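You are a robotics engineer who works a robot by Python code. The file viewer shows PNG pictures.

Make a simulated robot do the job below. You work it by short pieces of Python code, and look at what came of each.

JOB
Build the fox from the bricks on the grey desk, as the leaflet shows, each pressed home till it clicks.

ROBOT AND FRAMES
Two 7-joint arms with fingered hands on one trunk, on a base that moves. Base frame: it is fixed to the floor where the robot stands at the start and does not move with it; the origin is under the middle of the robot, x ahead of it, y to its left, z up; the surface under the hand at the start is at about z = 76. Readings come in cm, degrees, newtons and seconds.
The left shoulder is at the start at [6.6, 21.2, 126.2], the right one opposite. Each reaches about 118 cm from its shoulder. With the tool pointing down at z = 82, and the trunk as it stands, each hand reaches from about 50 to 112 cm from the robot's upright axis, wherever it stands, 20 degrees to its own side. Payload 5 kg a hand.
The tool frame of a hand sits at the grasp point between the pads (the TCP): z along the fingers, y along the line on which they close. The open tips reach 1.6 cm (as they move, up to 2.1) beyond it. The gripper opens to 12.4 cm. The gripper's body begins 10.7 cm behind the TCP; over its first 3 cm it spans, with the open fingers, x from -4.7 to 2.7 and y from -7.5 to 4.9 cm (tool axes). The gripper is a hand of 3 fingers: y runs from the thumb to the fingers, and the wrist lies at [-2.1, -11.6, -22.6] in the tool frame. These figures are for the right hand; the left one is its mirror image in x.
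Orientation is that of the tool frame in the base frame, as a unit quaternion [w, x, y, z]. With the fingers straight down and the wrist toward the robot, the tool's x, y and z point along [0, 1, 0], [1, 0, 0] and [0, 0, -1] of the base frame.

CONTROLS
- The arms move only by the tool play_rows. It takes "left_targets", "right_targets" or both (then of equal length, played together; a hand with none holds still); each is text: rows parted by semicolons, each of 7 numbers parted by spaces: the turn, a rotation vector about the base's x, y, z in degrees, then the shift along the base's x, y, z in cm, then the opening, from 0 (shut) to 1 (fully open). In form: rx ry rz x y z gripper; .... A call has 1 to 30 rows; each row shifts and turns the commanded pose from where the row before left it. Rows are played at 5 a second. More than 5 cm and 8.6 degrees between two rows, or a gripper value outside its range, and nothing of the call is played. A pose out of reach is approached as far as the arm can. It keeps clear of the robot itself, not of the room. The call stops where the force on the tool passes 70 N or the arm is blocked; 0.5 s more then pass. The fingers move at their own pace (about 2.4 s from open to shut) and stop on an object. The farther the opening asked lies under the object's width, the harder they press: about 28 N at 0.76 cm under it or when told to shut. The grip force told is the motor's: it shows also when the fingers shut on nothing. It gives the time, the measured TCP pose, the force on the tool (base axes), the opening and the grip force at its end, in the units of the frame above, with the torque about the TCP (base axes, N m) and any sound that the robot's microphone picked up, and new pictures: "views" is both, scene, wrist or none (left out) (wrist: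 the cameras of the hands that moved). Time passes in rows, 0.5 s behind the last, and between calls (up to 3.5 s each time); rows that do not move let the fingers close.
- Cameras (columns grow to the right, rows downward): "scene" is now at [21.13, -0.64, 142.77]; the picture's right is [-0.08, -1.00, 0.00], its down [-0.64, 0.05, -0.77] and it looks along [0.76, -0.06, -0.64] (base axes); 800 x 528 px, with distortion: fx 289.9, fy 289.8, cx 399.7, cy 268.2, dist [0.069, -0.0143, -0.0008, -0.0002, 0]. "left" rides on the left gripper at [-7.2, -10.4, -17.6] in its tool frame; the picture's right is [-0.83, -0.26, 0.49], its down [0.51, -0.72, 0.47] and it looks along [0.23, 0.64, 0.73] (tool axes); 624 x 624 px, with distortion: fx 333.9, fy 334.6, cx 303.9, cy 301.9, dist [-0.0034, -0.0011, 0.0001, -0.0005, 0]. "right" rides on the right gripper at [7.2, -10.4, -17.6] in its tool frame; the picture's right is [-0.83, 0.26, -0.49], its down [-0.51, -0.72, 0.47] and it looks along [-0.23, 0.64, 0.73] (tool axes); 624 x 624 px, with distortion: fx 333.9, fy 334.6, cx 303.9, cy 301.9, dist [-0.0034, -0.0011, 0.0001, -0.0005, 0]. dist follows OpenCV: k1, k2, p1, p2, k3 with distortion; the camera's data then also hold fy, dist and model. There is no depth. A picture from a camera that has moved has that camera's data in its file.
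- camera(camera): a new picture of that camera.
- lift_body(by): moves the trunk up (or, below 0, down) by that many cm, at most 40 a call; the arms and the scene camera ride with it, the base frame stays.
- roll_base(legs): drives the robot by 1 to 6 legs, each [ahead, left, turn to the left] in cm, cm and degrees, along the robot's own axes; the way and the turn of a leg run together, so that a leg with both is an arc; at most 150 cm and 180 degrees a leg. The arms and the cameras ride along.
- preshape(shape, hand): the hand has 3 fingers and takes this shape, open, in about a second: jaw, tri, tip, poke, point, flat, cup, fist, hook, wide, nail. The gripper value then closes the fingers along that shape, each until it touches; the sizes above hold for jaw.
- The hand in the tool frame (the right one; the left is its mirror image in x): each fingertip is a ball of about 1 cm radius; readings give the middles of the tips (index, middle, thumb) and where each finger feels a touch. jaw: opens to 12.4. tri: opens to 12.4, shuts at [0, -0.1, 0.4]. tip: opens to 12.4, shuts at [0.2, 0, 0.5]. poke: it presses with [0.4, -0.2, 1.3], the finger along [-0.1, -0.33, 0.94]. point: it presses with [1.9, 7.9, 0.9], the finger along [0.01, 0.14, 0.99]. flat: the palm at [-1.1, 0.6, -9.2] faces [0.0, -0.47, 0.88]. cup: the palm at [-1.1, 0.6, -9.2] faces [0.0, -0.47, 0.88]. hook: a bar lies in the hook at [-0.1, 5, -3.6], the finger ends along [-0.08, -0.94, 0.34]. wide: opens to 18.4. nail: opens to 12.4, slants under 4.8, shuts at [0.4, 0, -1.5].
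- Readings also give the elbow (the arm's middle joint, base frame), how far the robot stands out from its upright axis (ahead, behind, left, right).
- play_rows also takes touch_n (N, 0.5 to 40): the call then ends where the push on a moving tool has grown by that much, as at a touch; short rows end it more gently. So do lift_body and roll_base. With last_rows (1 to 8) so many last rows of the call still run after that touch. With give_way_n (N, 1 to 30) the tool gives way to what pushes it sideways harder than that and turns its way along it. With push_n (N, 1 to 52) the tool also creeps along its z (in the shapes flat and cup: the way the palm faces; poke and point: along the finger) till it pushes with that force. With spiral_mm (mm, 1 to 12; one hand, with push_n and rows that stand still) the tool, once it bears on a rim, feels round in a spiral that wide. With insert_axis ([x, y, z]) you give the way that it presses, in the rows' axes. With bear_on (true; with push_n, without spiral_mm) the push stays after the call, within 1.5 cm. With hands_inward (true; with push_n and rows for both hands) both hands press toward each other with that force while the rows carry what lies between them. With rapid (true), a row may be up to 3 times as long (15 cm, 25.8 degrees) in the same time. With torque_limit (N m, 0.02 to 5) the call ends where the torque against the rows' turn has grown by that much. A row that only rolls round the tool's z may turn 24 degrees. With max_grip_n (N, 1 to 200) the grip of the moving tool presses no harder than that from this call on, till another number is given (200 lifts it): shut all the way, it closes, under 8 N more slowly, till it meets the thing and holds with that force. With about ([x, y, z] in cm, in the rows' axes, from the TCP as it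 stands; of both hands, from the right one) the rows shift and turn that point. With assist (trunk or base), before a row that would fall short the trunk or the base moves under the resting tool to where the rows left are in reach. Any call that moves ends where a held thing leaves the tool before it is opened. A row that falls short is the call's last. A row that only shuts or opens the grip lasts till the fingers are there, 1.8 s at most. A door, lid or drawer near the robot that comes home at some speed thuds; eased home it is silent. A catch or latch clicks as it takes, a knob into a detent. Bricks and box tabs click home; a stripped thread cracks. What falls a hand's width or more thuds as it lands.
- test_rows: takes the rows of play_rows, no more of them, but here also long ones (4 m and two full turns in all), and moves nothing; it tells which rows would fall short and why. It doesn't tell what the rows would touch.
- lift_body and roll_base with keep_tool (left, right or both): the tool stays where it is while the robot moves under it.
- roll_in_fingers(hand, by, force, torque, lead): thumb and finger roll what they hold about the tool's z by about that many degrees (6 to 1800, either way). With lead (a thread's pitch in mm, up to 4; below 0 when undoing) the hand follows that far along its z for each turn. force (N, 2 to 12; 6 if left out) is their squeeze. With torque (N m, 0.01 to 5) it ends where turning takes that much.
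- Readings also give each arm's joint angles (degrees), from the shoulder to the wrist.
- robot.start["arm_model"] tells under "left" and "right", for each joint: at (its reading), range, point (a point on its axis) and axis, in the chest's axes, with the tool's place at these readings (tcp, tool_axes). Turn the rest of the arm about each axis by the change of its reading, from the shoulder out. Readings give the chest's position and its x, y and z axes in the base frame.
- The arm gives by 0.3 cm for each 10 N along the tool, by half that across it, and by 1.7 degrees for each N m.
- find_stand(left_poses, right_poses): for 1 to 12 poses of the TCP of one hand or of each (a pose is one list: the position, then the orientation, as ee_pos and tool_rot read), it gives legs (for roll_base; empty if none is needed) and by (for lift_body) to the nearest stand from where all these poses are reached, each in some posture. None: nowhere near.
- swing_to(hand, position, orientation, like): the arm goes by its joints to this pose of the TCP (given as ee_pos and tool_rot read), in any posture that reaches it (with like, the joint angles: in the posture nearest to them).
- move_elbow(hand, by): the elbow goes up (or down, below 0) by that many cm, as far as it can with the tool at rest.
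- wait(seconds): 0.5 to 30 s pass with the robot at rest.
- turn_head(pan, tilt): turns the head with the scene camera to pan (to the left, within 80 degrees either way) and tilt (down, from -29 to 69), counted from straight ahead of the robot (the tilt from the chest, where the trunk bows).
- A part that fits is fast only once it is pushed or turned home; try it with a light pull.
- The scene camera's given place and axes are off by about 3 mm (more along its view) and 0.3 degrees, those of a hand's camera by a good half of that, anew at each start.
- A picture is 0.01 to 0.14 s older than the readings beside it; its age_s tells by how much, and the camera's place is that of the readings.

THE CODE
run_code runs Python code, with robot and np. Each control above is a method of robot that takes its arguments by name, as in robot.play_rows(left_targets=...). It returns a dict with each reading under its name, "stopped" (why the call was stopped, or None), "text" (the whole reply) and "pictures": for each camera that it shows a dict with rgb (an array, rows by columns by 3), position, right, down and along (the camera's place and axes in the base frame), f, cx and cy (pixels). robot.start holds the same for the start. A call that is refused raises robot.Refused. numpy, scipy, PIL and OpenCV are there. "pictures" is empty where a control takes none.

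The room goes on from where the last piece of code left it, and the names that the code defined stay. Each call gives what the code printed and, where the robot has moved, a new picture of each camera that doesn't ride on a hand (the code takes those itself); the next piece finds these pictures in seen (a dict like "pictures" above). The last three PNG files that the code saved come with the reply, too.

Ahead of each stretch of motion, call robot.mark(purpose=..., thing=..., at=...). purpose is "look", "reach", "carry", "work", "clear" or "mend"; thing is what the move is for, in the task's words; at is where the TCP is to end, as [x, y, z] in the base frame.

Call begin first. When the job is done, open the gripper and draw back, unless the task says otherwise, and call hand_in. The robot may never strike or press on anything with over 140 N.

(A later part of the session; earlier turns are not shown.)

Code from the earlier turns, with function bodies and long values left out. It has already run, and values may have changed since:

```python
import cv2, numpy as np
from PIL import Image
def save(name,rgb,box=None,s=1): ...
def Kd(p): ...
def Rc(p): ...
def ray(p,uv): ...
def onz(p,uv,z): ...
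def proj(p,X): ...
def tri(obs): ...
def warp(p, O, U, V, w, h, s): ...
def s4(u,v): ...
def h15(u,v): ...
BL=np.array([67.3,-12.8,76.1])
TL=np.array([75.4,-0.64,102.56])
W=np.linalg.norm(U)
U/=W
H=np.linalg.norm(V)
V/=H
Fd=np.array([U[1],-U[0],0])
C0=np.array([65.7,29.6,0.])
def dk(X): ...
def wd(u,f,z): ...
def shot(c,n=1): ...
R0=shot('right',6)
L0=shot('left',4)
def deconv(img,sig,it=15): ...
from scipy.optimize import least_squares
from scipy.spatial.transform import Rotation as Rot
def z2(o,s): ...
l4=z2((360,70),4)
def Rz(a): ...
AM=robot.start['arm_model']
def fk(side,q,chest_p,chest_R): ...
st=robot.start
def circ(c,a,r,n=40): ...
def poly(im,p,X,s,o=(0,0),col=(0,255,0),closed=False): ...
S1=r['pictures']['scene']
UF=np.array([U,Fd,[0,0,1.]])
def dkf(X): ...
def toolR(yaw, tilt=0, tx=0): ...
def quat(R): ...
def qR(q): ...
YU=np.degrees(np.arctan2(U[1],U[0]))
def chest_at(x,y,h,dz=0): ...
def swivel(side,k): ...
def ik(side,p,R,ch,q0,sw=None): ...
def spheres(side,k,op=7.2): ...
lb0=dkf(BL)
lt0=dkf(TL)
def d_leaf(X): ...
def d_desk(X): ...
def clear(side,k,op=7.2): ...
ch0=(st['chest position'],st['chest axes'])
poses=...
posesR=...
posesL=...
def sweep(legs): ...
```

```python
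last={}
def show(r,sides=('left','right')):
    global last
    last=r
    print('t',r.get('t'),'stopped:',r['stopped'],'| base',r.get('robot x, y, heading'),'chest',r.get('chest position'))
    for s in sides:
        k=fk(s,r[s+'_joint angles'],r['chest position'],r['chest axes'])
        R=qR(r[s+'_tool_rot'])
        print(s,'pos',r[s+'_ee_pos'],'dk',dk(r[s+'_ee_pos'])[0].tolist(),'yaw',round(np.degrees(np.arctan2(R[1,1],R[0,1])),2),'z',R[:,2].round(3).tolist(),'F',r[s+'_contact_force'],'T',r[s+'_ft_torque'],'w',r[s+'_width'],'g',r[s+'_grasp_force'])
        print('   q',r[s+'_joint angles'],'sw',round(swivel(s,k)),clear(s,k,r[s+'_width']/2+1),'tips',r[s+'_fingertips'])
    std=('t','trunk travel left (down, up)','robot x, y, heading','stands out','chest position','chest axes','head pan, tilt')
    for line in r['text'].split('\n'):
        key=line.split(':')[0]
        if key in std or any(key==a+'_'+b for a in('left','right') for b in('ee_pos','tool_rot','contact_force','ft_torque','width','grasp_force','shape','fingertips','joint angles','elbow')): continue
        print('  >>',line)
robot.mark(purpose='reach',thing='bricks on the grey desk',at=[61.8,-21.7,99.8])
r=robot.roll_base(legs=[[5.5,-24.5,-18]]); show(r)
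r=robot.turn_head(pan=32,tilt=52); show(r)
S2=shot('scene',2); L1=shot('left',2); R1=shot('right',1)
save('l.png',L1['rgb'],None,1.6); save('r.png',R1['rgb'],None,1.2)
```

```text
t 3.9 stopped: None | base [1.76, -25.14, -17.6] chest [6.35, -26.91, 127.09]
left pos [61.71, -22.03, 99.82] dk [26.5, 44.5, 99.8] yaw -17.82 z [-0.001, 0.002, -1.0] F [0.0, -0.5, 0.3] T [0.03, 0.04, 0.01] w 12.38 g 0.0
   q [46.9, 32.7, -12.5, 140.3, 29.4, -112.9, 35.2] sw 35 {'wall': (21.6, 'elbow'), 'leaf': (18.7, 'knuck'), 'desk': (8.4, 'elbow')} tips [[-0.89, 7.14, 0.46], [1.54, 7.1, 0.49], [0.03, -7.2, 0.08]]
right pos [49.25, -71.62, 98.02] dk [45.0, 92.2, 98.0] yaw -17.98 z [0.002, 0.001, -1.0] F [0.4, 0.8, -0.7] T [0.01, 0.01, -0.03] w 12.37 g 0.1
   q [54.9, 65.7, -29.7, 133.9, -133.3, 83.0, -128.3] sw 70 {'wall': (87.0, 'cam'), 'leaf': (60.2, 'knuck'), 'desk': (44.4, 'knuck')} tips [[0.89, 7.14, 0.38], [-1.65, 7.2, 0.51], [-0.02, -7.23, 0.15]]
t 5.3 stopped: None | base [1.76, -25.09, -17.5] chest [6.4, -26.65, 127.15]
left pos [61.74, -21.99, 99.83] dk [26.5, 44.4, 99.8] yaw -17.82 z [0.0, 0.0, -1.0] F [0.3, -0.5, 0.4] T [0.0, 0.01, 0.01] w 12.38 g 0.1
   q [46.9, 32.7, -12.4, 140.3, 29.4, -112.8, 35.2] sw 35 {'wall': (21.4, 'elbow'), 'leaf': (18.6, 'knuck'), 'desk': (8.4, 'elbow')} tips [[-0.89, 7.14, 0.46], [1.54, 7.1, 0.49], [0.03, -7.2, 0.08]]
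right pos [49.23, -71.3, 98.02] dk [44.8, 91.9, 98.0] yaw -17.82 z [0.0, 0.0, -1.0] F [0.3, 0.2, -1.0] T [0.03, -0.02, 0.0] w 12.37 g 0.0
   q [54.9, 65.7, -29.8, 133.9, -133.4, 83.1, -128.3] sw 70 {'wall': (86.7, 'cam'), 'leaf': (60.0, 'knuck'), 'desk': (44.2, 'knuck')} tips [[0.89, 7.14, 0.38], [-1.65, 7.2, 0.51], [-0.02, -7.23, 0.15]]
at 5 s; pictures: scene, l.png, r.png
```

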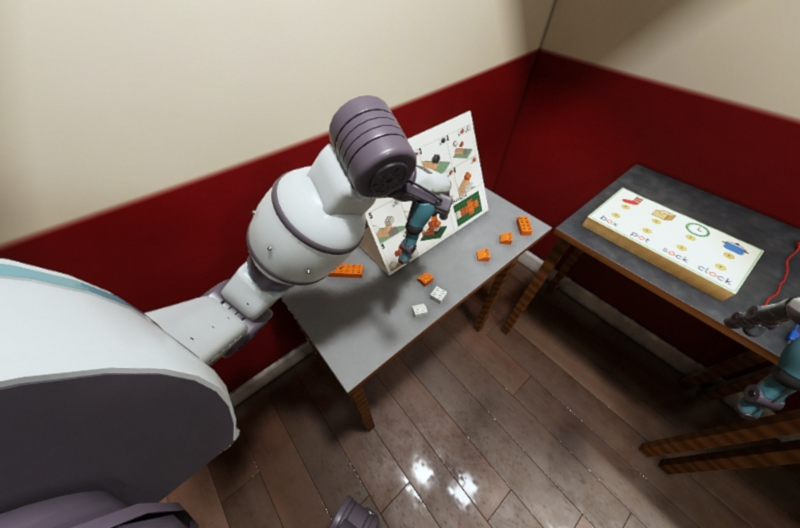

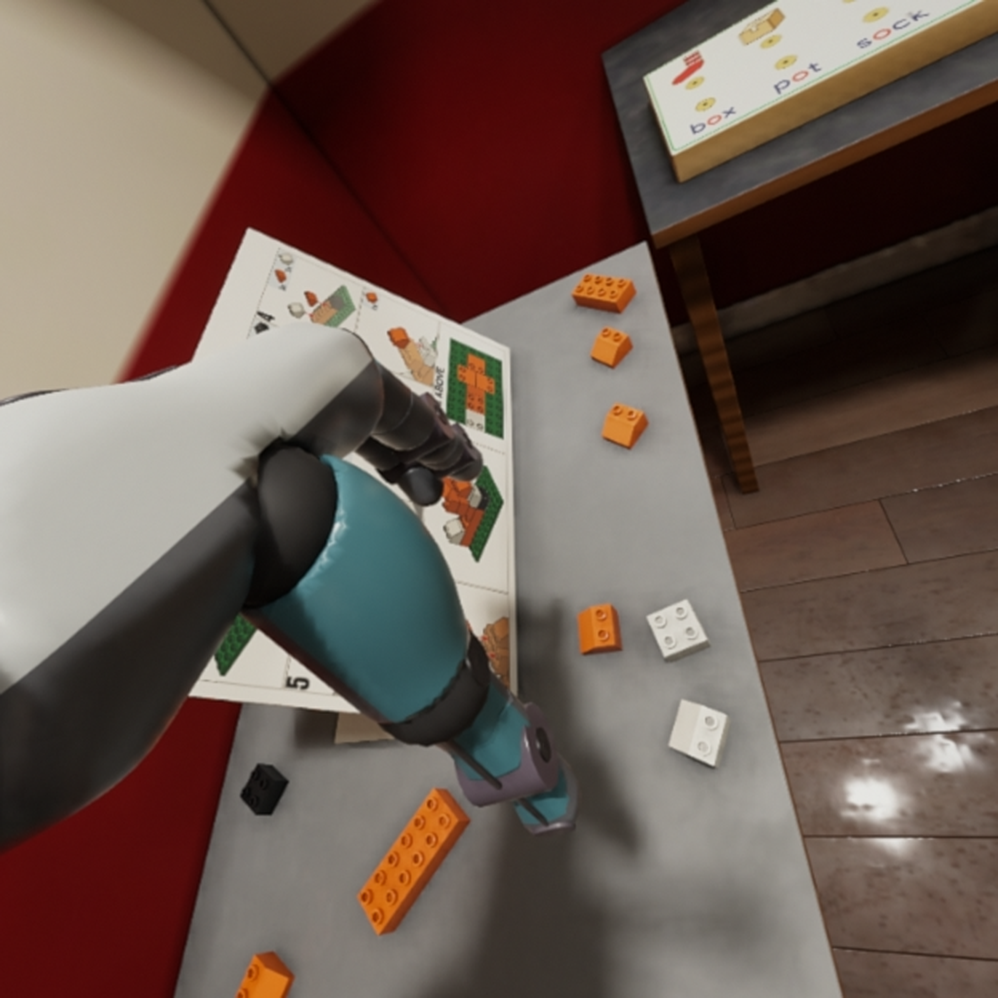

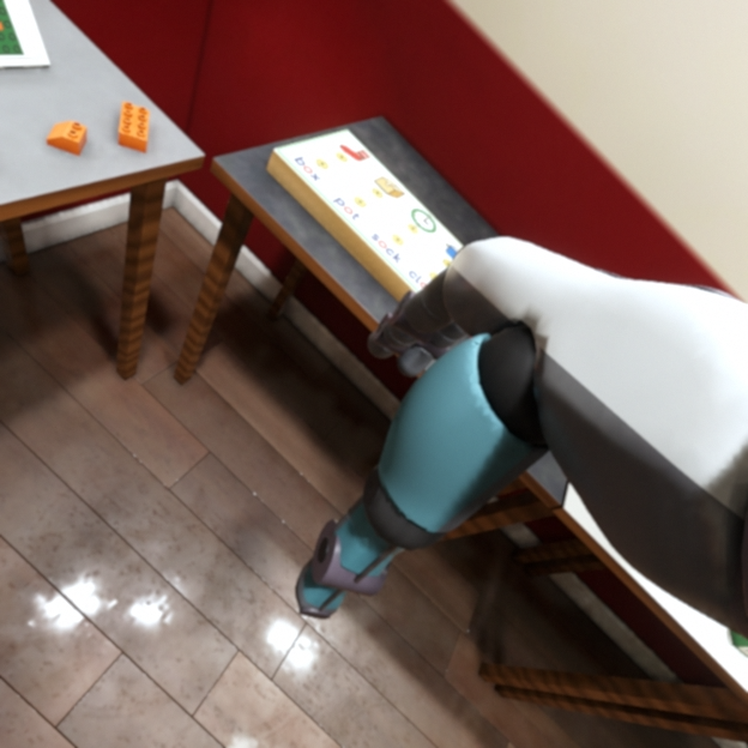

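```python
L1=shot('left',4)
Ld=dict(L1); Ld['rgb']=deconv(L1['f32'],.7,10).astype(np.uint8)
im=warp(Ld,TL+U*12-V*-2,U,V,W-11,H-1,45); Image.fromarray(im).save('leaf.png')
save('a.png',Ld['rgb'],(345,360,475,490),9)
save('b.png',Ld['rgb'],(130,460,310,624),7)
```

```text
at 5 s; pictures: leaf.png, a.png, b.png
```

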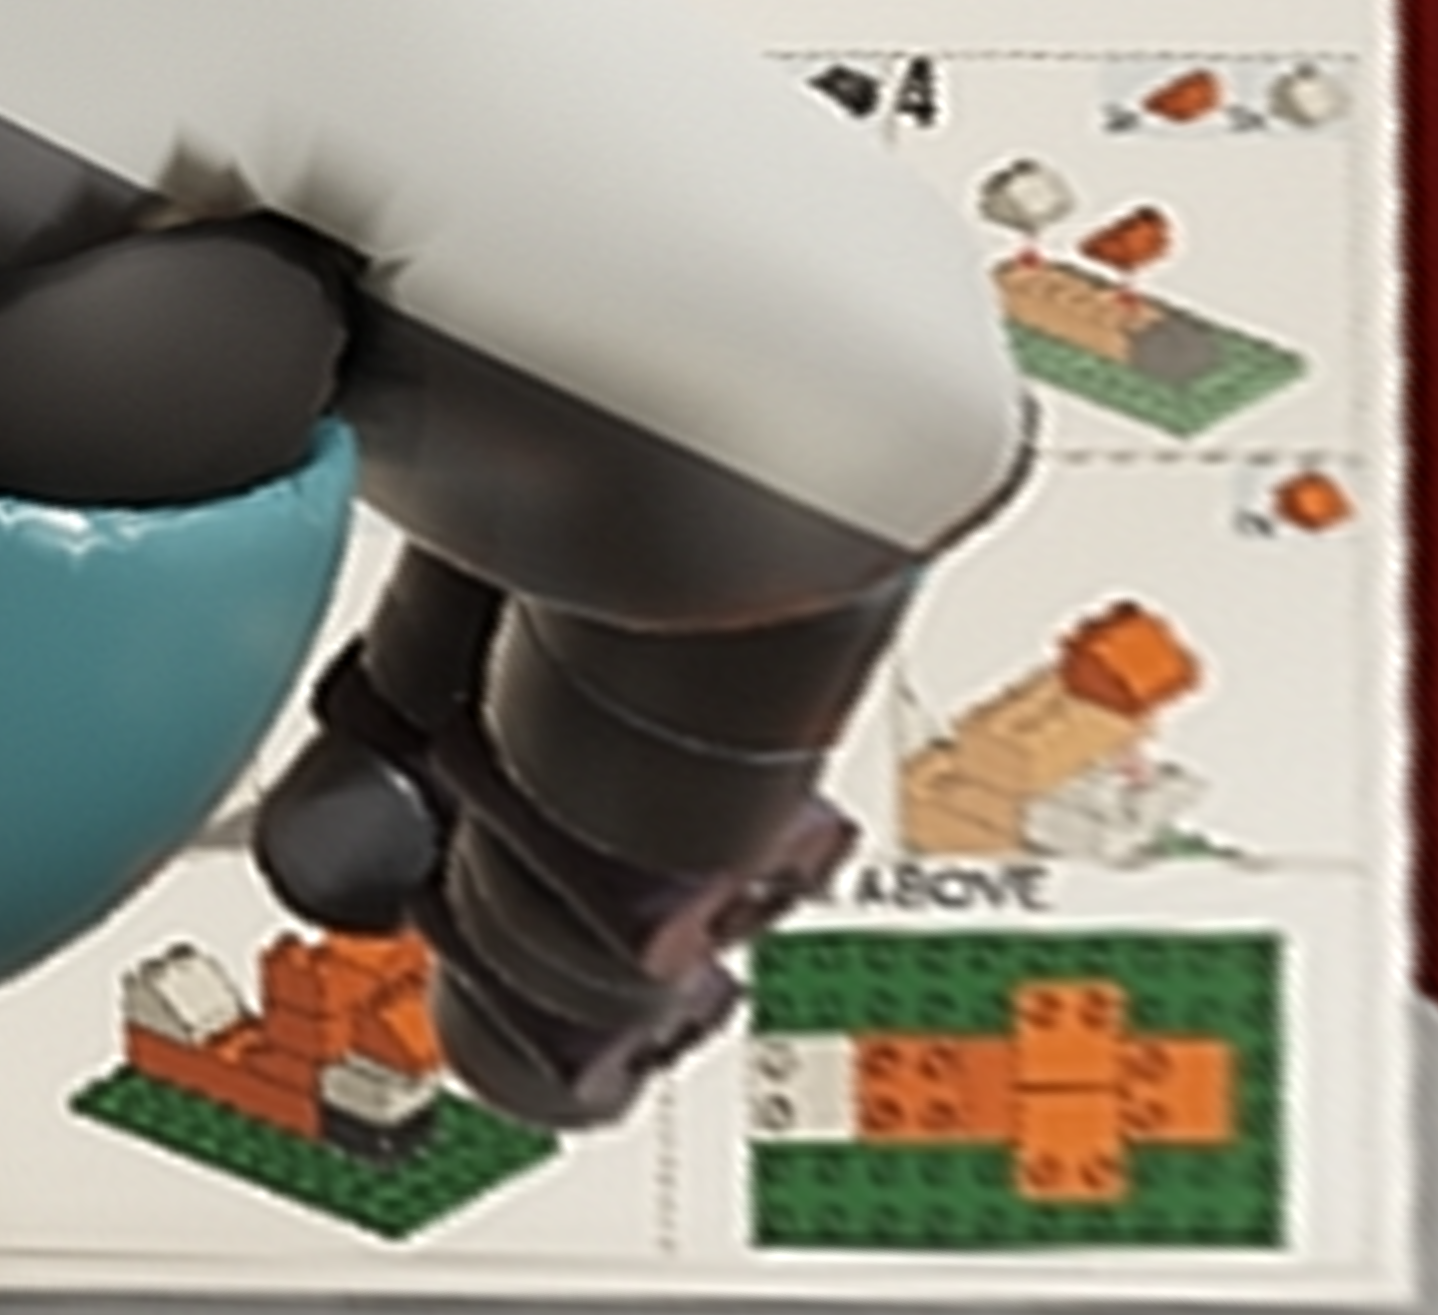

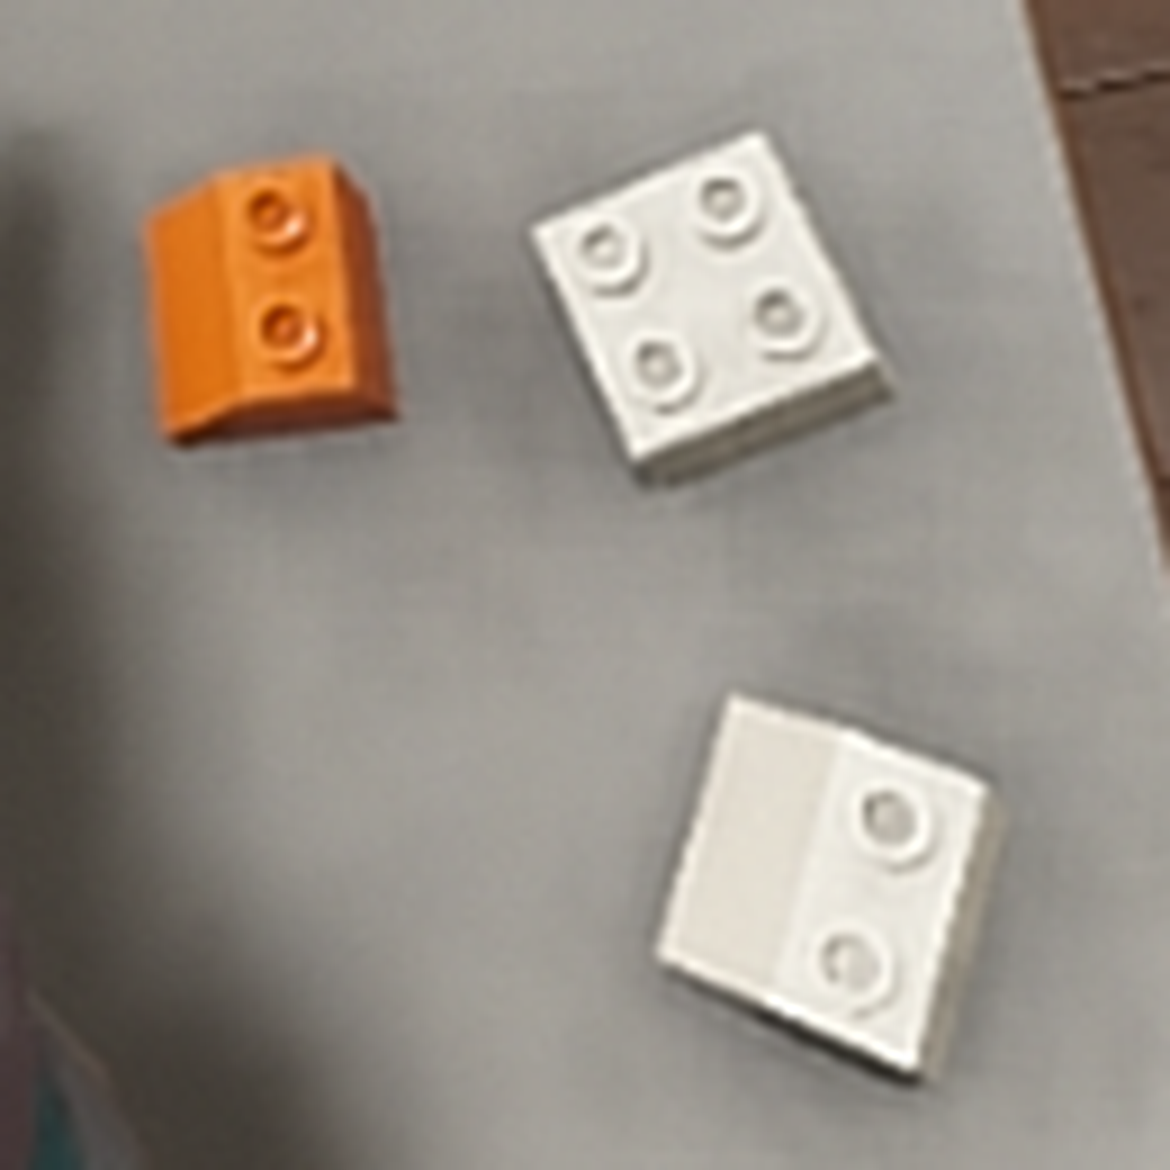

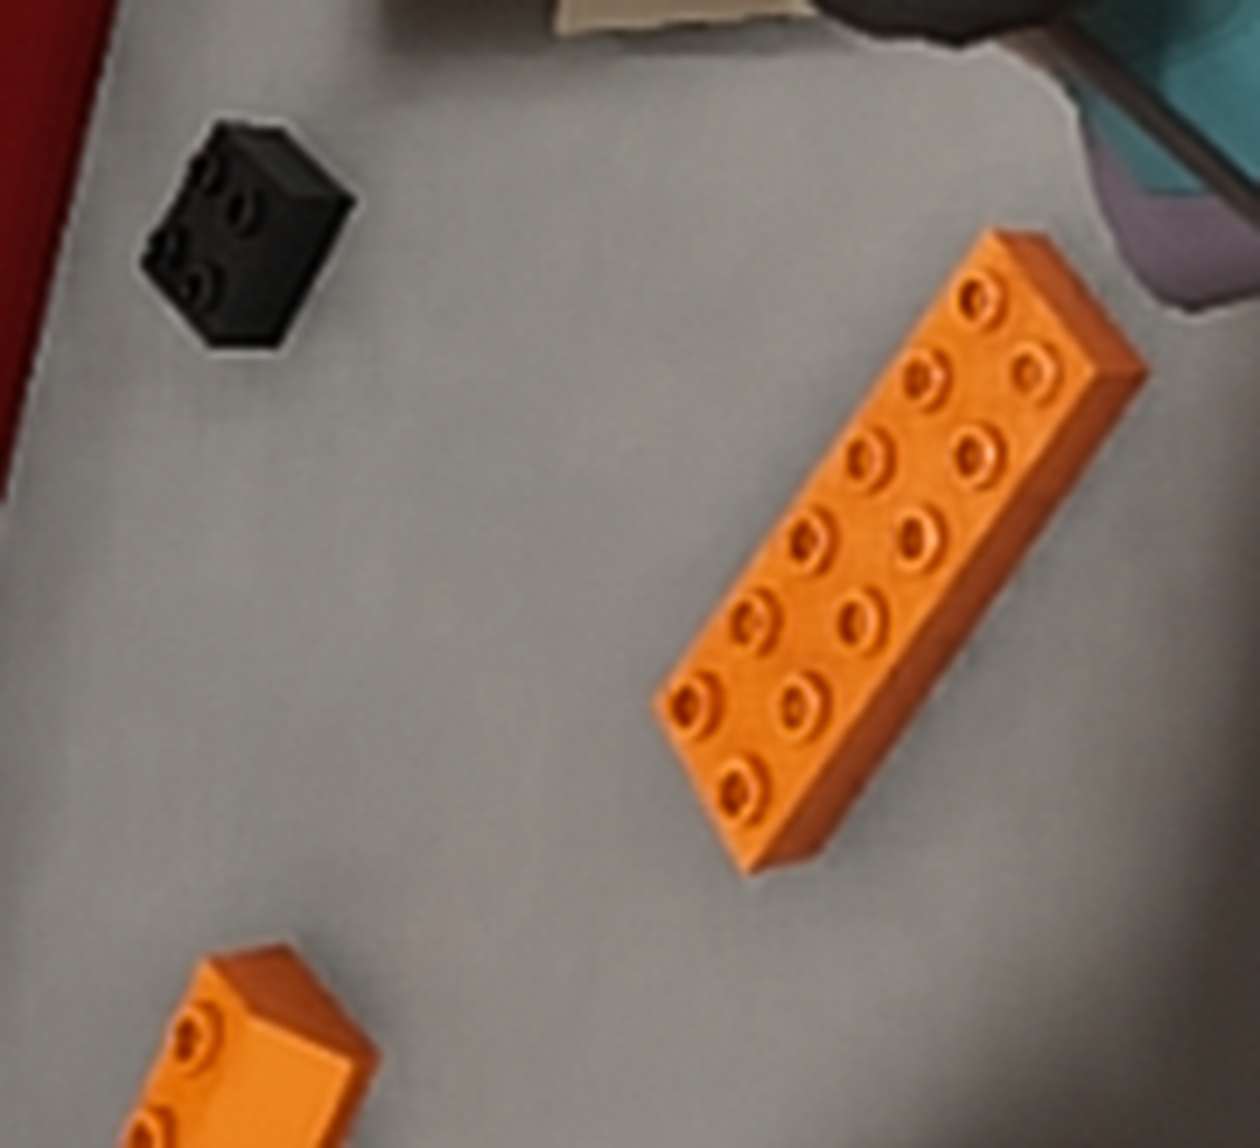

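```python
from scipy.ndimage import map_coordinates
DIM=dict(H=1.92,HP=.64,gap=.015,rs=.48,rh=.27,hs=.36,lip=.35,flat=0.0)
KIND={'b6':(6,2,'H',0),'b4':(4,2,'H',0),'b2':(2,2,'H',0),'sl':(2,2,'H',1),'p4':(4,2,'HP',0),'base':(10,6,'HP',0)}
def geom(kind,D=None):
    D=D or DIM; nx,ny,hk,sl=KIND[kind]; h=D[hk]; a=nx*.8-D['gap']; b=ny*.8-D['gap']
    prof=[(-a,0),(a,0),(a,D['lip']),(D['flat'],h),(-a,h)] if sl else [(-a,0),(a,0),(a,h),(-a,h)]
    n=len(prof); planes=[]; edges=[]
    for i in range(n):
        p,q=np.array(prof[i]),np.array(prof[(i+1)%n]); t=(q-p)/np.linalg.norm(q-p); nn=np.array([t[1],0,-t[0]])
        planes.append((nn,nn@[p[0],0,p[1]]))
        for s in(-1,1): edges.append(((p[0],s*b,p[1]),(q[0],s*b,q[1])))
        edges.append(((p[0],-b,p[1]),(p[0],b,p[1])))
    planes+=[(np.array([0,1.,0]),b),(np.array([0,-1.,0]),b)]
    studs=[((i-(nx-1)/2)*1.6,(j-(ny-1)/2)*1.6) for i in range(1 if sl else nx) for j in range(ny)]
    return dict(planes=planes,edges=np.array(edges),studs=np.array(studs),h=h,a=a,b=b,nx=nx,ny=ny,sl=sl)
def samples(kind,D=None):
    D=D or DIM; g=geom(kind,D); g0=geom(kind,DIM0); X=[];T=[];ty=[]
    for (p,q),(p0,q0) in zip(g['edges'],g0['edges']):
        l=np.linalg.norm(q0-p0); n=int((l-.3)/.13)
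        if n<2: n=2
        for t in np.linspace(min(.18/l,.4),max(1-.18/l,.6),n): X.append(p+t*(q-p));T.append((q-p)/np.linalg.norm(q-p));ty.append(0 if max(p0[2],q0[2])>0 else 4)
    for sx,sy in g['studs']:
        for r,z,n,y in((D['rs'],D['hs'],14,1),(D['rh'],D['hs'],10,2),(D['rs']+.002,0.002,14,3)):
            for th in np.arange(n)*2*np.pi/n:
                X.append((sx+r*np.cos(th),sy+r*np.sin(th),g['h']+z));T.append((-np.sin(th),np.cos(th),0));ty.append(y)
    return np.array(X),np.array(T),np.array(ty)
DIM0=dict(DIM)
def occl(kind,T,X,cam,eps=.04):
    g=geom(kind); Rm,t=T[:3,:3],T[:3,3]; Xl=(X-t)@Rm; c=(np.array(cam)-t)@Rm
    d=c-Xl; d/=np.linalg.norm(d,axis=1,keepdims=True)
    lo=np.full(len(X),eps); hi=np.full(len(X),1e3)
    for n,o in g['planes']:
        dn=d@n; dn=np.where(abs(dn)<1e-9,1e-9,dn); s=(o-.004-Xl@n)/dn
        lo=np.where(dn<0,np.maximum(lo,s),lo); hi=np.where(dn>0,np.minimum(hi,s),hi)
    hid=hi>lo
    A=(d[:,:2]**2).sum(1)+1e-12; z0=(g['h']-Xl[:,2])/d[:,2]; z1=(g['h']+DIM['hs']-Xl[:,2])/d[:,2]
    zl=np.maximum(np.minimum(z0,z1),eps); zh=np.maximum(z0,z1)
    for s in g['studs']:
        e=Xl[:,:2]-s; B=(e*d[:,:2]).sum(1); disc=B*B-A*((e*e).sum(1)-DIM['rs']**2); sq=np.sqrt(np.maximum(disc,0))
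        hid|=(disc>0)&(np.minimum((-B+sq)/A,zh)>np.maximum((-B-sq)/A,zl))
    return hid
def mkT(p,yaw=0,R=None):
    T=np.eye(4); T[:3,:3]=Rz(yaw) if R is None else R; T[:3,3]=p; return T
def ap(T,X): return np.array(X,float)@T[:3,:3].T+T[:3,3]
def yawof(T): return np.degrees(np.arctan2(T[1,0],T[0,0]))
def visible(p,kind,T,others=()):
    X,Tn,ty=samples(kind); Xw=ap(T,X); v=~occl(kind,T,Xw,p['position'])
    for k2,T2 in others: v&=~occl(k2,T2,Xw,p['position'])
    uv=proj(p,Xw); Hh,Ww=p['rgb'].shape[:2]
    v&=(uv[:,0]>3)&(uv[:,0]<Ww-4)&(uv[:,1]>3)&(uv[:,1]<Hh-4)
    if p.get('mask') is not None:
        ii=np.clip(np.round(uv).astype(int),0,[Ww-1,Hh-1]); v&=~p['mask'][ii[:,1],ii[:,0]]
    return v,X,Tn,ty
def find_edges(p,kind,T,rad,others=(),types=(0,1,2,3,4),gmin=2.0):
    v,X,Tn,ty=visible(p,kind,T,others); v&=np.isin(ty,types); idx=np.where(v)[0]
    if len(idx)==0: return idx,np.zeros((0,2)),np.zeros((0,2)),np.zeros(0)
    uv=proj(p,ap(T,X[idx])); tt=proj(p,ap(T,X[idx]+.02*Tn[idx]))-uv; tt/=np.linalg.norm(tt,axis=1,keepdims=True)+1e-9; nn=np.c_[-tt[:,1],tt[:,0]]
    if 'grad' not in p:
        im=cv2.GaussianBlur(p.get('f32',p['rgb']).astype(np.float32),(0,0),.55)
        p['grad']=[cv2.Scharr(im,cv2.CV_32F,1,0)/32,cv2.Scharr(im,cv2.CV_32F,0,1)/32]
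    s=np.arange(-rad-.25,rad+.26,.125); Q=(uv[:,None]+s[None,:,None]*nn[:,None]).astype(np.float32)
    gx=cv2.remap(p['grad'][0],Q[...,0],Q[...,1],cv2.INTER_CUBIC); gy=cv2.remap(p['grad'][1],Q[...,0],Q[...,1],cv2.INTER_CUBIC)
    gn=np.linalg.norm(gx*nn[:,0,None,None]+gy*nn[:,1,None,None],axis=2); gt=np.linalg.norm(gx*tt[:,0,None,None]+gy*tt[:,1,None,None],axis=2)
    pk=np.zeros_like(gn,bool); pk[:,1:-1]=(gn[:,1:-1]>=gn[:,:-2])&(gn[:,1:-1]>gn[:,2:]); pk&=(gn>gmin)&(gn>1.3*gt)
    sc=np.where(pk,np.sqrt(gn)*np.exp(-.5*(s/(rad*.8))**2),0); j=sc.argmax(1); ok=sc.max(1)>0; a=np.arange(len(idx))
    w=np.minimum(gn[a,j],20)/20
    return idx[ok],(uv+s[j][:,None]*nn)[ok],nn[ok],np.sqrt(w[ok])
def perturb(T,x,dof):
    d=np.zeros(6); d[list(dof)]=x; T2=T.copy(); T2[:3,3]+=d[:3]; T2[:3,:3]=Rot.from_rotvec(np.radians(d[3:])).as_matrix()@T[:3,:3]; return T2
def fit(ps,kind,T,dof=(0,1,5),rads=(4,3,2,1.5,1.2,1.2),others=(),types=(0,1,2,3,4)):
    if isinstance(ps,dict): ps=[ps]
    X=samples(kind)[0]
    for rad in rads:
        ob=[(p,)+find_edges(p,kind,T,rad,others,types if rad<2.5 else (0,4)) for p in ps]
        f=lambda x:np.concatenate([((proj(p,ap(perturb(T,x,dof),X[i]))-uv)*n).sum(1)*w for p,i,uv,n,w in ob if len(i)])
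        r=least_squares(f,np.zeros(len(dof)),loss='cauchy',f_scale=rad*.35,diff_step=None); T=perturb(T,r.x,dof)
    return T,(len(r.fun),round(float(np.sqrt(np.mean(r.fun**2))),2))
def overlay(p,items,s=None,pad=14,size=700,gam=1.,others=(),box=None):
    uvs=[]
    for n,(k,T) in enumerate(items):
        v,X,_,ty=visible(p,k,T,[it for m,it in enumerate(items) if m!=n]+list(others)); uvs.append(proj(p,ap(T,X[v])))
    al=np.vstack(uvs); Hh,Ww=p['rgb'].shape[:2]
    if box is None:
        if len(al)==0: return np.zeros((size,size,3),np.uint8)
        c=(al.min(0)+al.max(0))/2; hw=(al.max(0)-al.min(0)).max()/2+pad; box=(c[0]-hw,c[1]-hw,2*hw)
    s=size/box[2]; M=np.array([[s,0,-box[0]*s],[0,s,-box[1]*s]],np.float32)
    im=cv2.warpAffine(p['rgb'],M,(size,size),flags=cv2.INTER_CUBIC); im=(255*(im/255.)**gam).astype(np.uint8)
    for n,uv in enumerate(uvs):
        for q in (uv-box[:2])*s: cv2.circle(im,(int(q[0]*16),int(q[1]*16)),20,[(0,255,255),(255,0,255),(0,0,255),(255,255,0)][n%4],-1,cv2.LINE_AA,4)
    return im
def grid(ims,nc,name):
    ims=list(ims)
    while len(ims)%nc: ims.append(ims[0]*0)
    Image.fromarray(np.vstack([np.hstack(ims[i:i+nc]) for i in range(0,len(ims),nc)])).save(name)
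def init2(p,kind,pts):
    # pts: [(local xyz, uv)], piece on desk
    def f(x): return (proj(p,ap(mkT([x[0],x[1],76],x[2]),[a for a,b in pts]))-[b for a,b in pts]).ravel()
    c=onz(p,np.mean([b for a,b in pts],0),77.5)[0]
    r=min((least_squares(f,[c[0],c[1],y]) for y in(0,90,180,270)),key=lambda r:r.cost); return mkT([r.x[0],r.x[1],76],r.x[2])
a9=z2((345,360),9); b7=z2((130,460),7); h16=z2((0,0),1.6)
PC={}
PC['body']=['b6',mkT([64.6,-.72,76],-78.2)]
PC['sA']=['sl',init2(L1,'sl',[((-1.6,1.6,1.92),a9(333,160)),((-1.6,-1.6,1.92),a9(355,388)),((1.6,-1.6,.35),a9(165,428))])]
PC['w2']=['b2',init2(L1,'b2',[((-1.6,1.6,1.92),a9(532,232)),((1.6,1.6,1.92),a9(760,135)),((1.6,-1.6,1.92),a9(876,357))])]
PC['tail']=['sl',init2(L1,'sl',[((-1.6,-1.6,1.92),a9(988,787)),((-1.6,1.6,1.92),a9(915,1065)),((1.6,1.6,.35),a9(660,955))])]
PC['sA']=['sl',init2(L1,'sl',[((-1.6,-1.6,1.92),a9(333,160)),((-1.6,1.6,1.92),a9(355,388)),((1.6,1.6,.35),a9(165,428))])]
PC['black']=['b2',init2(L0,'b2',[((-1.6,1.6,1.92),l4(84,752)),((1.6,1.6,1.92),l4(134,690)),((1.6,-1.6,1.92),l4(205,718))])]
PC['sB']=['sl',init2(L0,'sl',[((-1.6,1.6,1.92),l4(192,1020)),((-1.6,-1.6,1.92),l4(140,1098)),((1.6,-1.6,.35),l4(235,1163))])]
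PC['base']=['base',mkT(wd(41.1,7.2,76),YU)]
PC['wp']=['p4',mkT(wd(56.6,8.9,76),YU-38)]
save('b.png',Ld['rgb'],(345,160,425,290),8)
for n,(k,T) in PC.items():
    ps=[L1] if n in('sA','w2','tail') else [L0]
    T,q=fit(ps,k,T); PC[n][1]=T; print(n,T[:3,3].round(2),round(yawof(T),1),q)
grid([overlay(L1 if n in('sA','w2','tail') else L0,[PC[n]],size=400,pad=6) for n in PC]+[overlay(L1,[PC[n]],size=400,pad=6) for n in('body','black','sB')]+[overlay(R0,[PC['w2']],size=400,pad=6)],4,'a.png')
```

```text
body [64.58 -0.68 76.  ] -78.5 (637, 0.49)
sA [ 67.78 -22.71  76.  ] 53.8 (214, 0.45)
w2 [ 63.35 -27.11  76.  ] -111.3 (248, 0.47)
tail [ 57.91 -23.23  76.  ] 28.0 (193, 0.36)
black [79.06 11.   76.  ] -64.9 (214, 0.46)
sB [65.48 15.32 76.  ] -150.9 (195, 0.56)
base [9.504e+01 4.000e-02 7.600e+01] -35.4 (1748, 0.45)
wp [106.67 -10.21  76.  ] -76.2 (291, 0.57)
at 5 s; pictures: b.png, a.png
```

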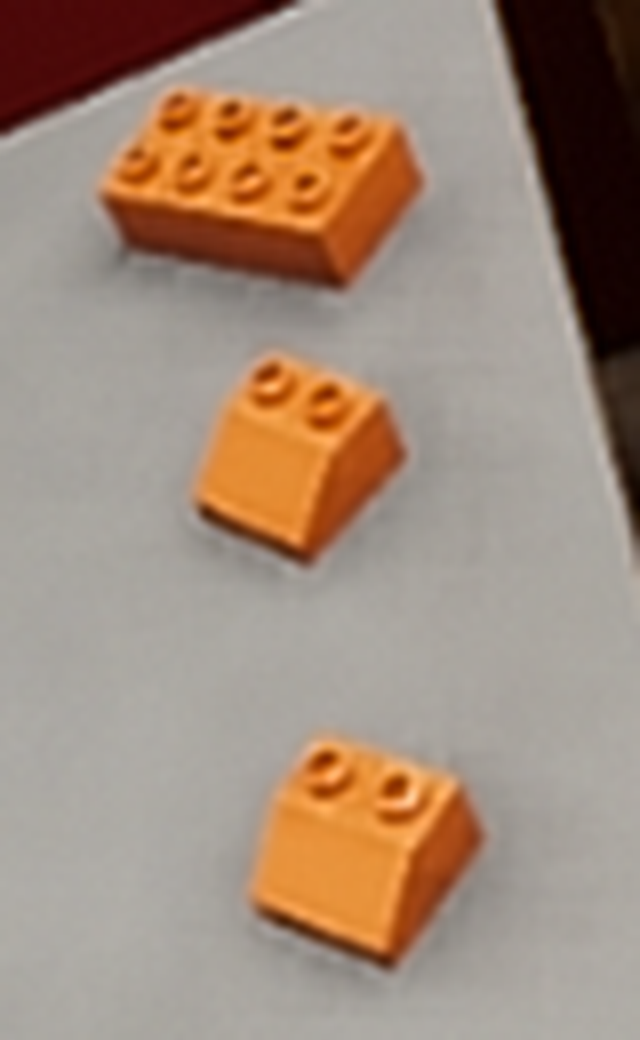

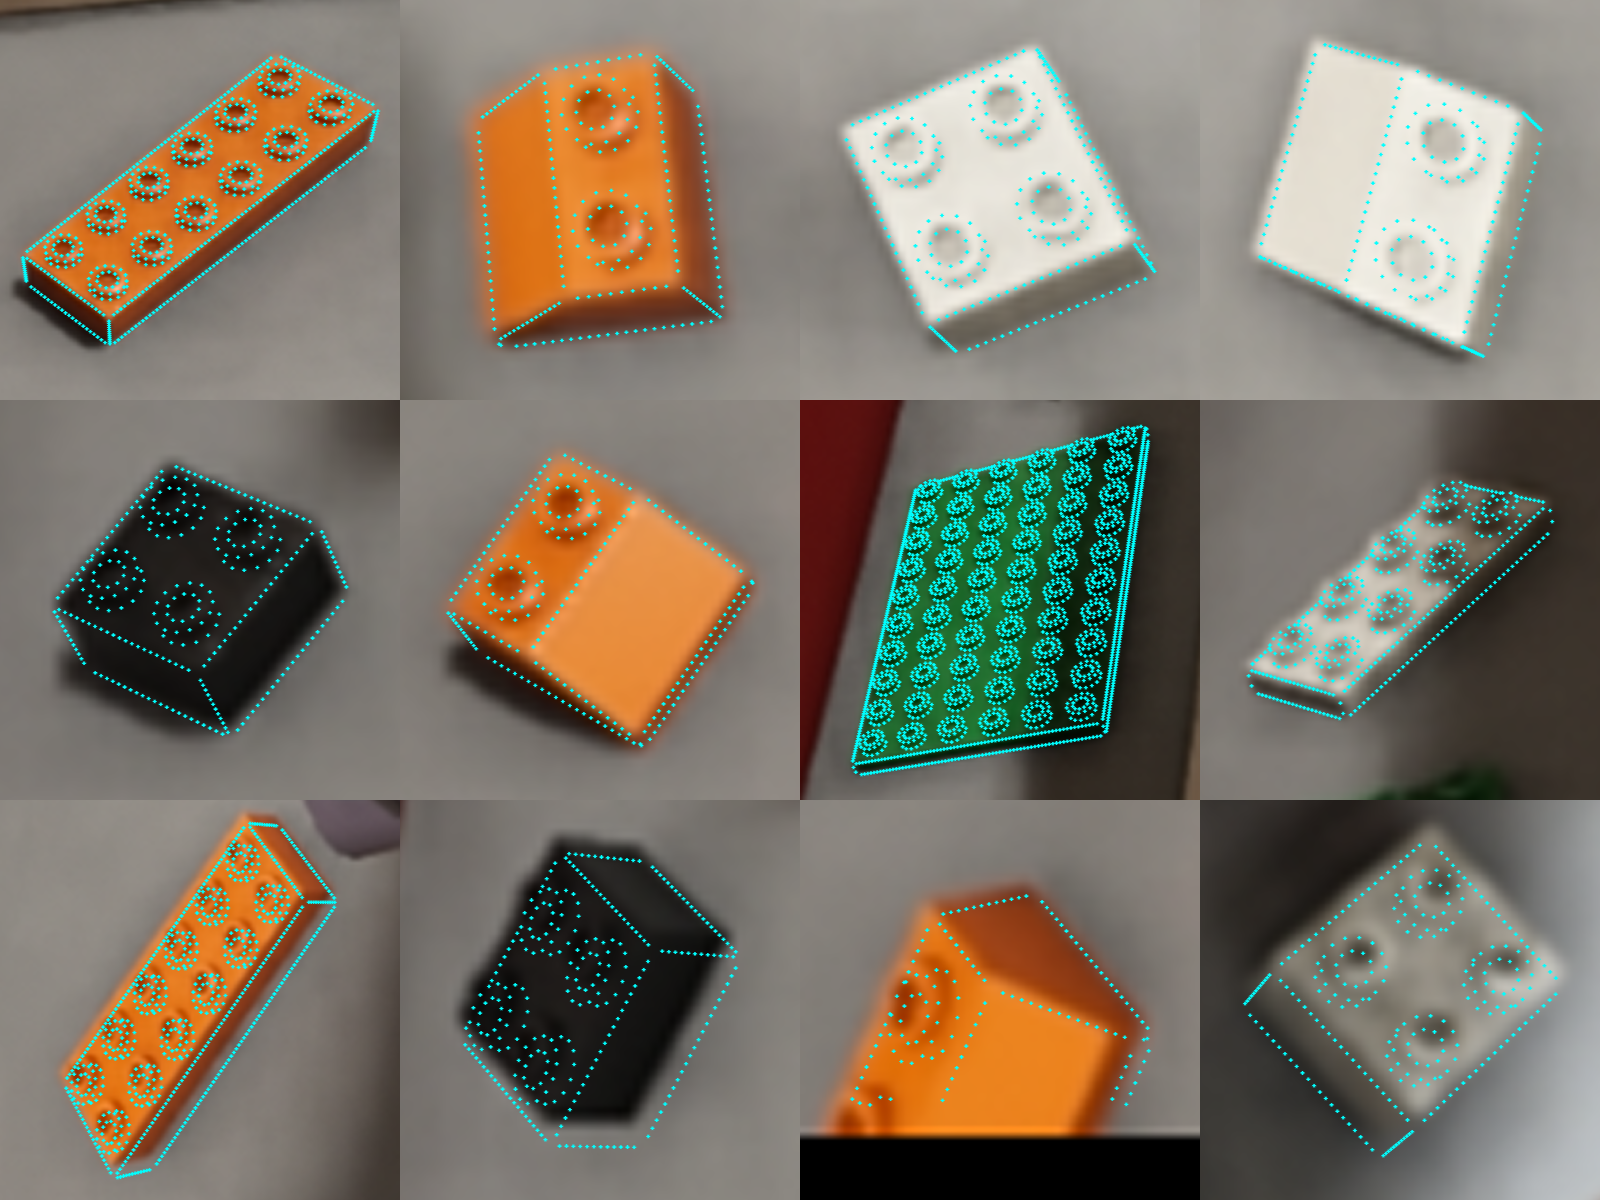

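```python
b8=z2((345,160),8)
PC['b4']=['b4',init2(L1,'b4',[((-3.2,-1.6,1.92),b8(98,188)),((3.2,-1.6,1.92),b8(322,228)),((3.2,1.6,1.92),b8(400,120))])]
PC['sD']=['sl',init2(L1,'sl',[((-1.6,-1.6,1.92),b8(268,350)),((-1.6,1.6,1.92),b8(380,392)),((1.6,1.6,.35),b8(300,548))])]
PC['sC']=['sl',init2(L1,'sl',[((-1.6,-1.6,1.92),b8(312,735)),((-1.6,1.6,1.92),b8(452,775)),((1.6,1.6,.35),b8(385,948))])]
PC0={n:[k,T.copy()] for n,(k,T) in PC.items()}
for n in('b4','sD','sC','body','black','sB'):
    k,T=PC[n]; T,q=fit(L1,k,T); T,q=fit(L1,k,T); PC[n][1]=T; print(n,T[:3,3].round(2),dk(T[:3,3]),round(yawof(T),1),round(yawof(T)-YU,1),q,(T[:3,3]-PC0[n][1][:3,3]).round(2))
grid([overlay(L1,[PC[n]],size=400,pad=6) for n in('b4','sD','sC','body','black','sB')],3,'a.png')
from scipy.spatial.transform import Slerp
from scipy.interpolate import PchipInterpolator
def cur(side): return np.array(last[side+'_ee_pos'],float),qR(last[side+'_tool_rot'])
def plan(side,wps,g0,vmax=3.6,wmax=7.5,n=None,start=None):
    # wps: list of (pos,R,grip); smooth path through them, eased at both ends
    p0,R0_=start or cur(side); Ps=np.array([p0]+[w[0] for w in wps],float); Rs=Rot.from_matrix([R0_]+[w[1] for w in wps]); G=[g0]+[w[2] for w in wps]
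    seg=[max(np.linalg.norm(Ps[i+1]-Ps[i])/vmax,np.degrees((Rs[i+1]*Rs[i].inv()).magnitude())/wmax,.3) for i in range(len(wps))]
    s=np.r_[0,np.cumsum(seg)]; ip=PchipInterpolator(s,Ps) ; sl=Slerp(s,Rs)
    N=n or int(np.ceil(s[-1]+2))
    while True:
        v=np.minimum(1,np.minimum(np.arange(N)+.6,np.arange(N)[::-1]+.45)/2.0); t=np.clip(np.cumsum(v)/v.sum()*s[-1],0,s[-1])
        out=[(ip(a),sl(a).as_matrix(),float(np.interp(a,s,G))) for a in t]
        pp=[(p0,R0_)]+[o[:2] for o in out]
        if all(np.linalg.norm(pp[i+1][0]-pp[i][0])<4.9 and np.degrees(Rot.from_matrix(pp[i+1][1]@pp[i][1].T).magnitude())<8.5 for i in range(N)): return out
        N+=1
def rows(side,path,start=None):
    p,R=start or cur(side); o=[]
    for p2,R2,g in path:
        rv=np.degrees(Rot.from_matrix(R2@R.T).as_rotvec()); d=p2-p; o.append(' '.join(f'{a:.3f}' for a in(*rv,*d,g))); p,R=p2,R2
    return '; '.join(o)
def ikstep(side,p,R,ch,q):
    rg=np.array(AM[side]['range']); q=np.array(q,float)
    for it in range(12):
        k=fk(side,q,*ch); e=np.r_[p-k['tcp'],20*Rot.from_matrix(R@k['R'].T).as_rotvec()]
        if np.linalg.norm(e)<.02: break
        J=np.vstack([np.cross(k['axs'],k['tcp']-k['pts']).T,20*k['axs'].T])
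        q=np.clip(q+np.degrees(J.T@np.linalg.solve(J@J.T+.5*np.eye(6),e)),rg[:,0],rg[:,1])
    return q,np.linalg.norm(e)
def check(side,path,every=3,q=None):
    ch=(last['chest position'],last['chest axes']); q=last[side+'_joint angles'] if q is None else q; worst={}
    for i,(p,R,g) in enumerate(path):
        q,e=ikstep(side,p,R,ch,q); k=fk(side,q,*ch); c=clear(side,k,1+6.2*g if g>.1 else 2.6)
        for o in c:
            if o not in worst or c[o][0]<worst[o][0]: worst[o]=c[o]+(i,)
        if (every and i%every==0) or i==len(path)-1 or e>.3: print('  ',i,dk(p)[0].tolist(),'err',round(e,1),'sw',round(swivel(side,k)),q.round(0).tolist(),c)
    print('  worst',worst,'rows',len(path)); return q
robot.mark(purpose='reach',thing='orange 2x6 brick',at=[64.7,-0.4,78.0])
r=robot.preshape(shape='tip',hand='left'); show(r,['left'])
L2=shot('left'); save('l.png',L2['rgb'],None,1.5)
```

```text
b4 [ 95.39 -48.64  76.  ] [[69.4 46.8 76. ]] -167.9 -132.7 (405, 0.44) [-0.03  0.09  0.  ]
sD [ 88.66 -43.38  76.  ] [[60.9 46.4 76. ]] 93.6 128.8 (211, 0.46) [-0.16  0.12  0.  ]
sC [ 80.18 -37.32  76.  ] [[50.4 46.3 76. ]] 101.1 136.3 (212, 0.45) [-0.19  0.06  0.  ]
body [64.89 -0.71 76.  ] [[16.8 25.2 76. ]] -78.5 -43.2 (632, 0.45) [ 0.32 -0.03  0.  ]
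black [79.47 11.06 76.  ] [[21.9  7.2 76. ]] -63.8 -28.5 (229, 0.35) [0.41 0.06 0.  ]
sB [65.7  15.41 76.  ] [[ 8.2 11.6 76. ]] -151.3 -116.0 (119, 0.39) [0.21 0.09 0.  ]
t 6.2 stopped: None | base [1.76, -25.09, -17.5] chest [6.4, -26.66, 127.15]
left pos [61.74, -21.99, 99.84] dk [26.5, 44.4, 99.8] yaw -17.82 z [0.0, 0.0, -1.0] F [-0.1, -0.1, 0.2] T [0.0, -0.01, 0.02] w 11.59 g 0.1
   q [46.9, 32.7, -12.4, 140.3, 29.4, -112.8, 35.2] sw 35 {'wall': (21.4, 'elbow'), 'leaf': (18.6, 'knuck'), 'desk': (8.4, 'elbow')} tips [[-0.07, 7.0, 0.3], [1.31, -0.37, -5.51], [0.03, -7.2, 0.08]]
at 8 s; pictures: scene, a.png, l.png
```

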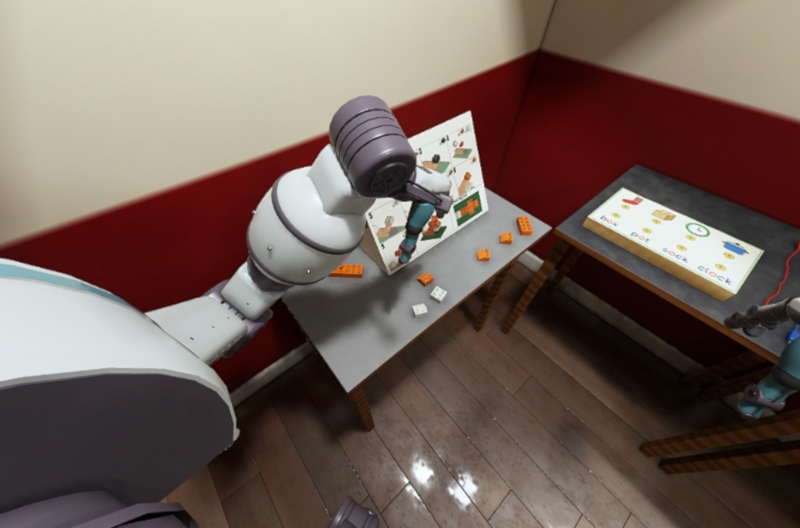

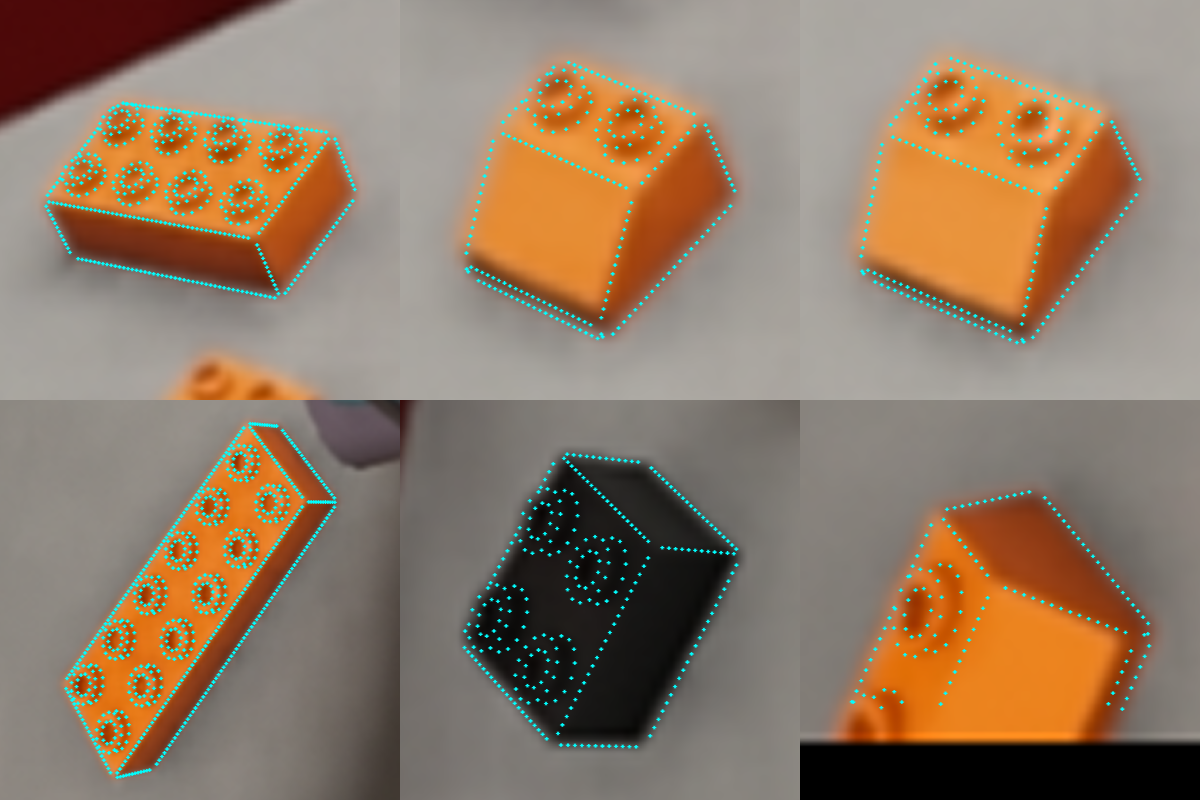

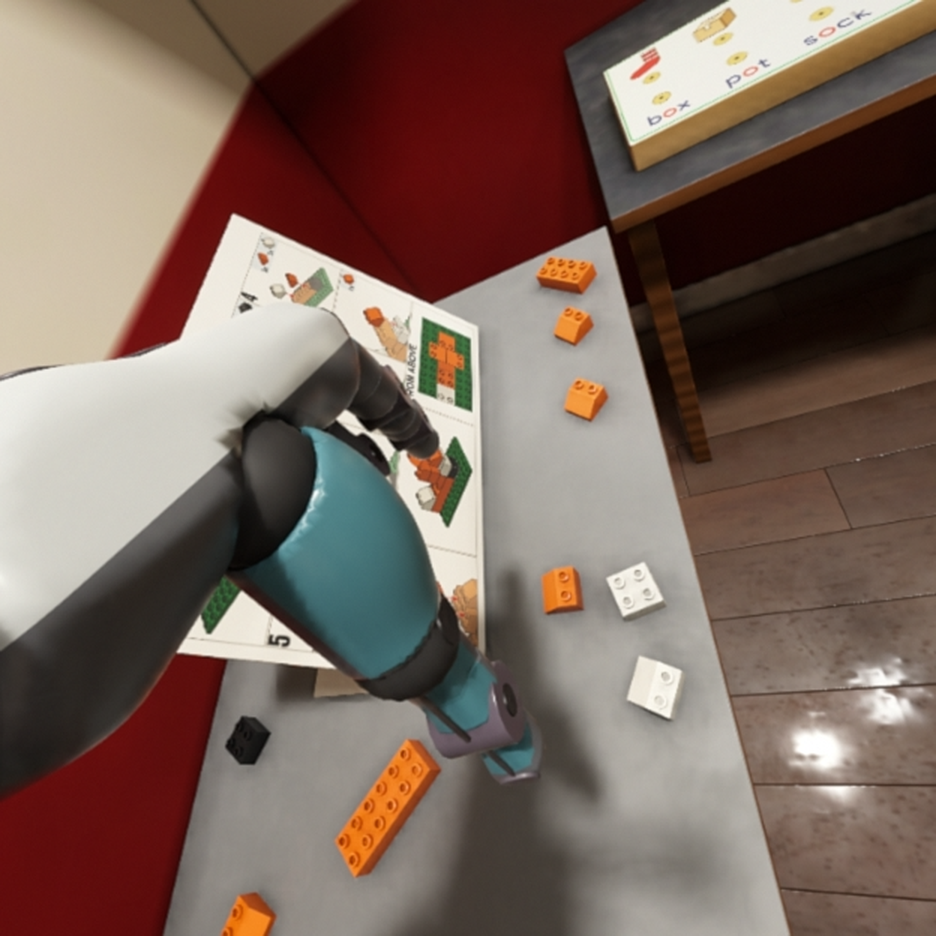

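```python
Tb=PC['body'][1]; yb=yawof(Tb)
Rg=toolR(yb,8)
path=plan('left',[(wd(16.5,33,93),toolR(-58,5),1.0),(np.r_[Tb[:2,3],82.5],Rg,1.0)],1.0)
q=check('left',path,2)
for p,R,g in path: print(round(d_leaf(p+R@[0,7,.3])-1.2,1),end=' ')
print(robot.test_rows(left_targets=rows('left',path))['text'])
```

```text
0 [25.8, 43.8, 99.7] err 0.0 sw 36 [46.0, 34.0, -11.0, 141.0, 31.0, -111.0, 33.0] {'wall': (20.9, 'elbow'), 'leaf': (18.2, 'knuck'), 'desk': (9.3, 'elbow')}
   2 [22.1, 40.1, 98.5] err 0.0 sw 40 [36.0, 40.0, -0.0, 142.0, 43.0, -101.0, 21.0] {'wall': (18.3, 'elbow'), 'leaf': (15.7, 'knuck'), 'desk': (16.0, 'elbow')}
   4 [18.8, 36.2, 96.0] err 0.0 sw 45 [24.0, 45.0, 11.0, 139.0, 55.0, -91.0, 3.0] {'wall': (17.4, 'elbow'), 'leaf': (12.6, 'knuck'), 'desk': (22.9, 'fore')}
   6 [16.4, 32.9, 92.8] err 0.0 sw 49 [16.0, 47.0, 18.0, 135.0, 64.0, -84.0, -16.0] {'wall': (17.6, 'elbow'), 'leaf': (9.8, 'knuck'), 'desk': (20.3, 'knuck')}
   8 [15.7, 29.2, 88.3] err 0.0 sw 52 [12.0, 47.0, 19.0, 127.0, 71.0, -80.0, -34.0] {'wall': (17.8, 'fore'), 'leaf': (6.1, 'knuck'), 'desk': (15.7, 'knuck')}
   10 [16.7, 25.7, 83.2] err 0.0 sw 54 [12.0, 47.0, 16.0, 118.0, 75.0, -77.0, -50.0] {'wall': (13.6, 'wrist'), 'leaf': (2.2, 'knuck'), 'desk': (10.5, 'knuck')}
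   11 [16.8, 25.2, 82.5] err 0.0 sw 54 [13.0, 47.0, 16.0, 117.0, 75.0, -77.0, -52.0] {'wall': (13.0, 'wrist'), 'leaf': (1.8, 'knuck'), 'desk': (9.8, 'knuck')}
  worst {'wall': (13.0, 'wrist', 11), 'leaf': (1.8, 'knuck', 11), 'desk': (9.3, 'elbow', 0)} rows 12
17.2 16.1 14.6 13.1 11.5 9.9 8.6 7.0 5.0 3.0 2.1 2.0 every row is in reach
left fingertips at the last pose, as now bent (base frame): [[66.3, -7.7, 82.1], [65.3, -0.3, 88.3], [63.5, 6.3, 82.2]]
at 10 s; pictures: scene
```

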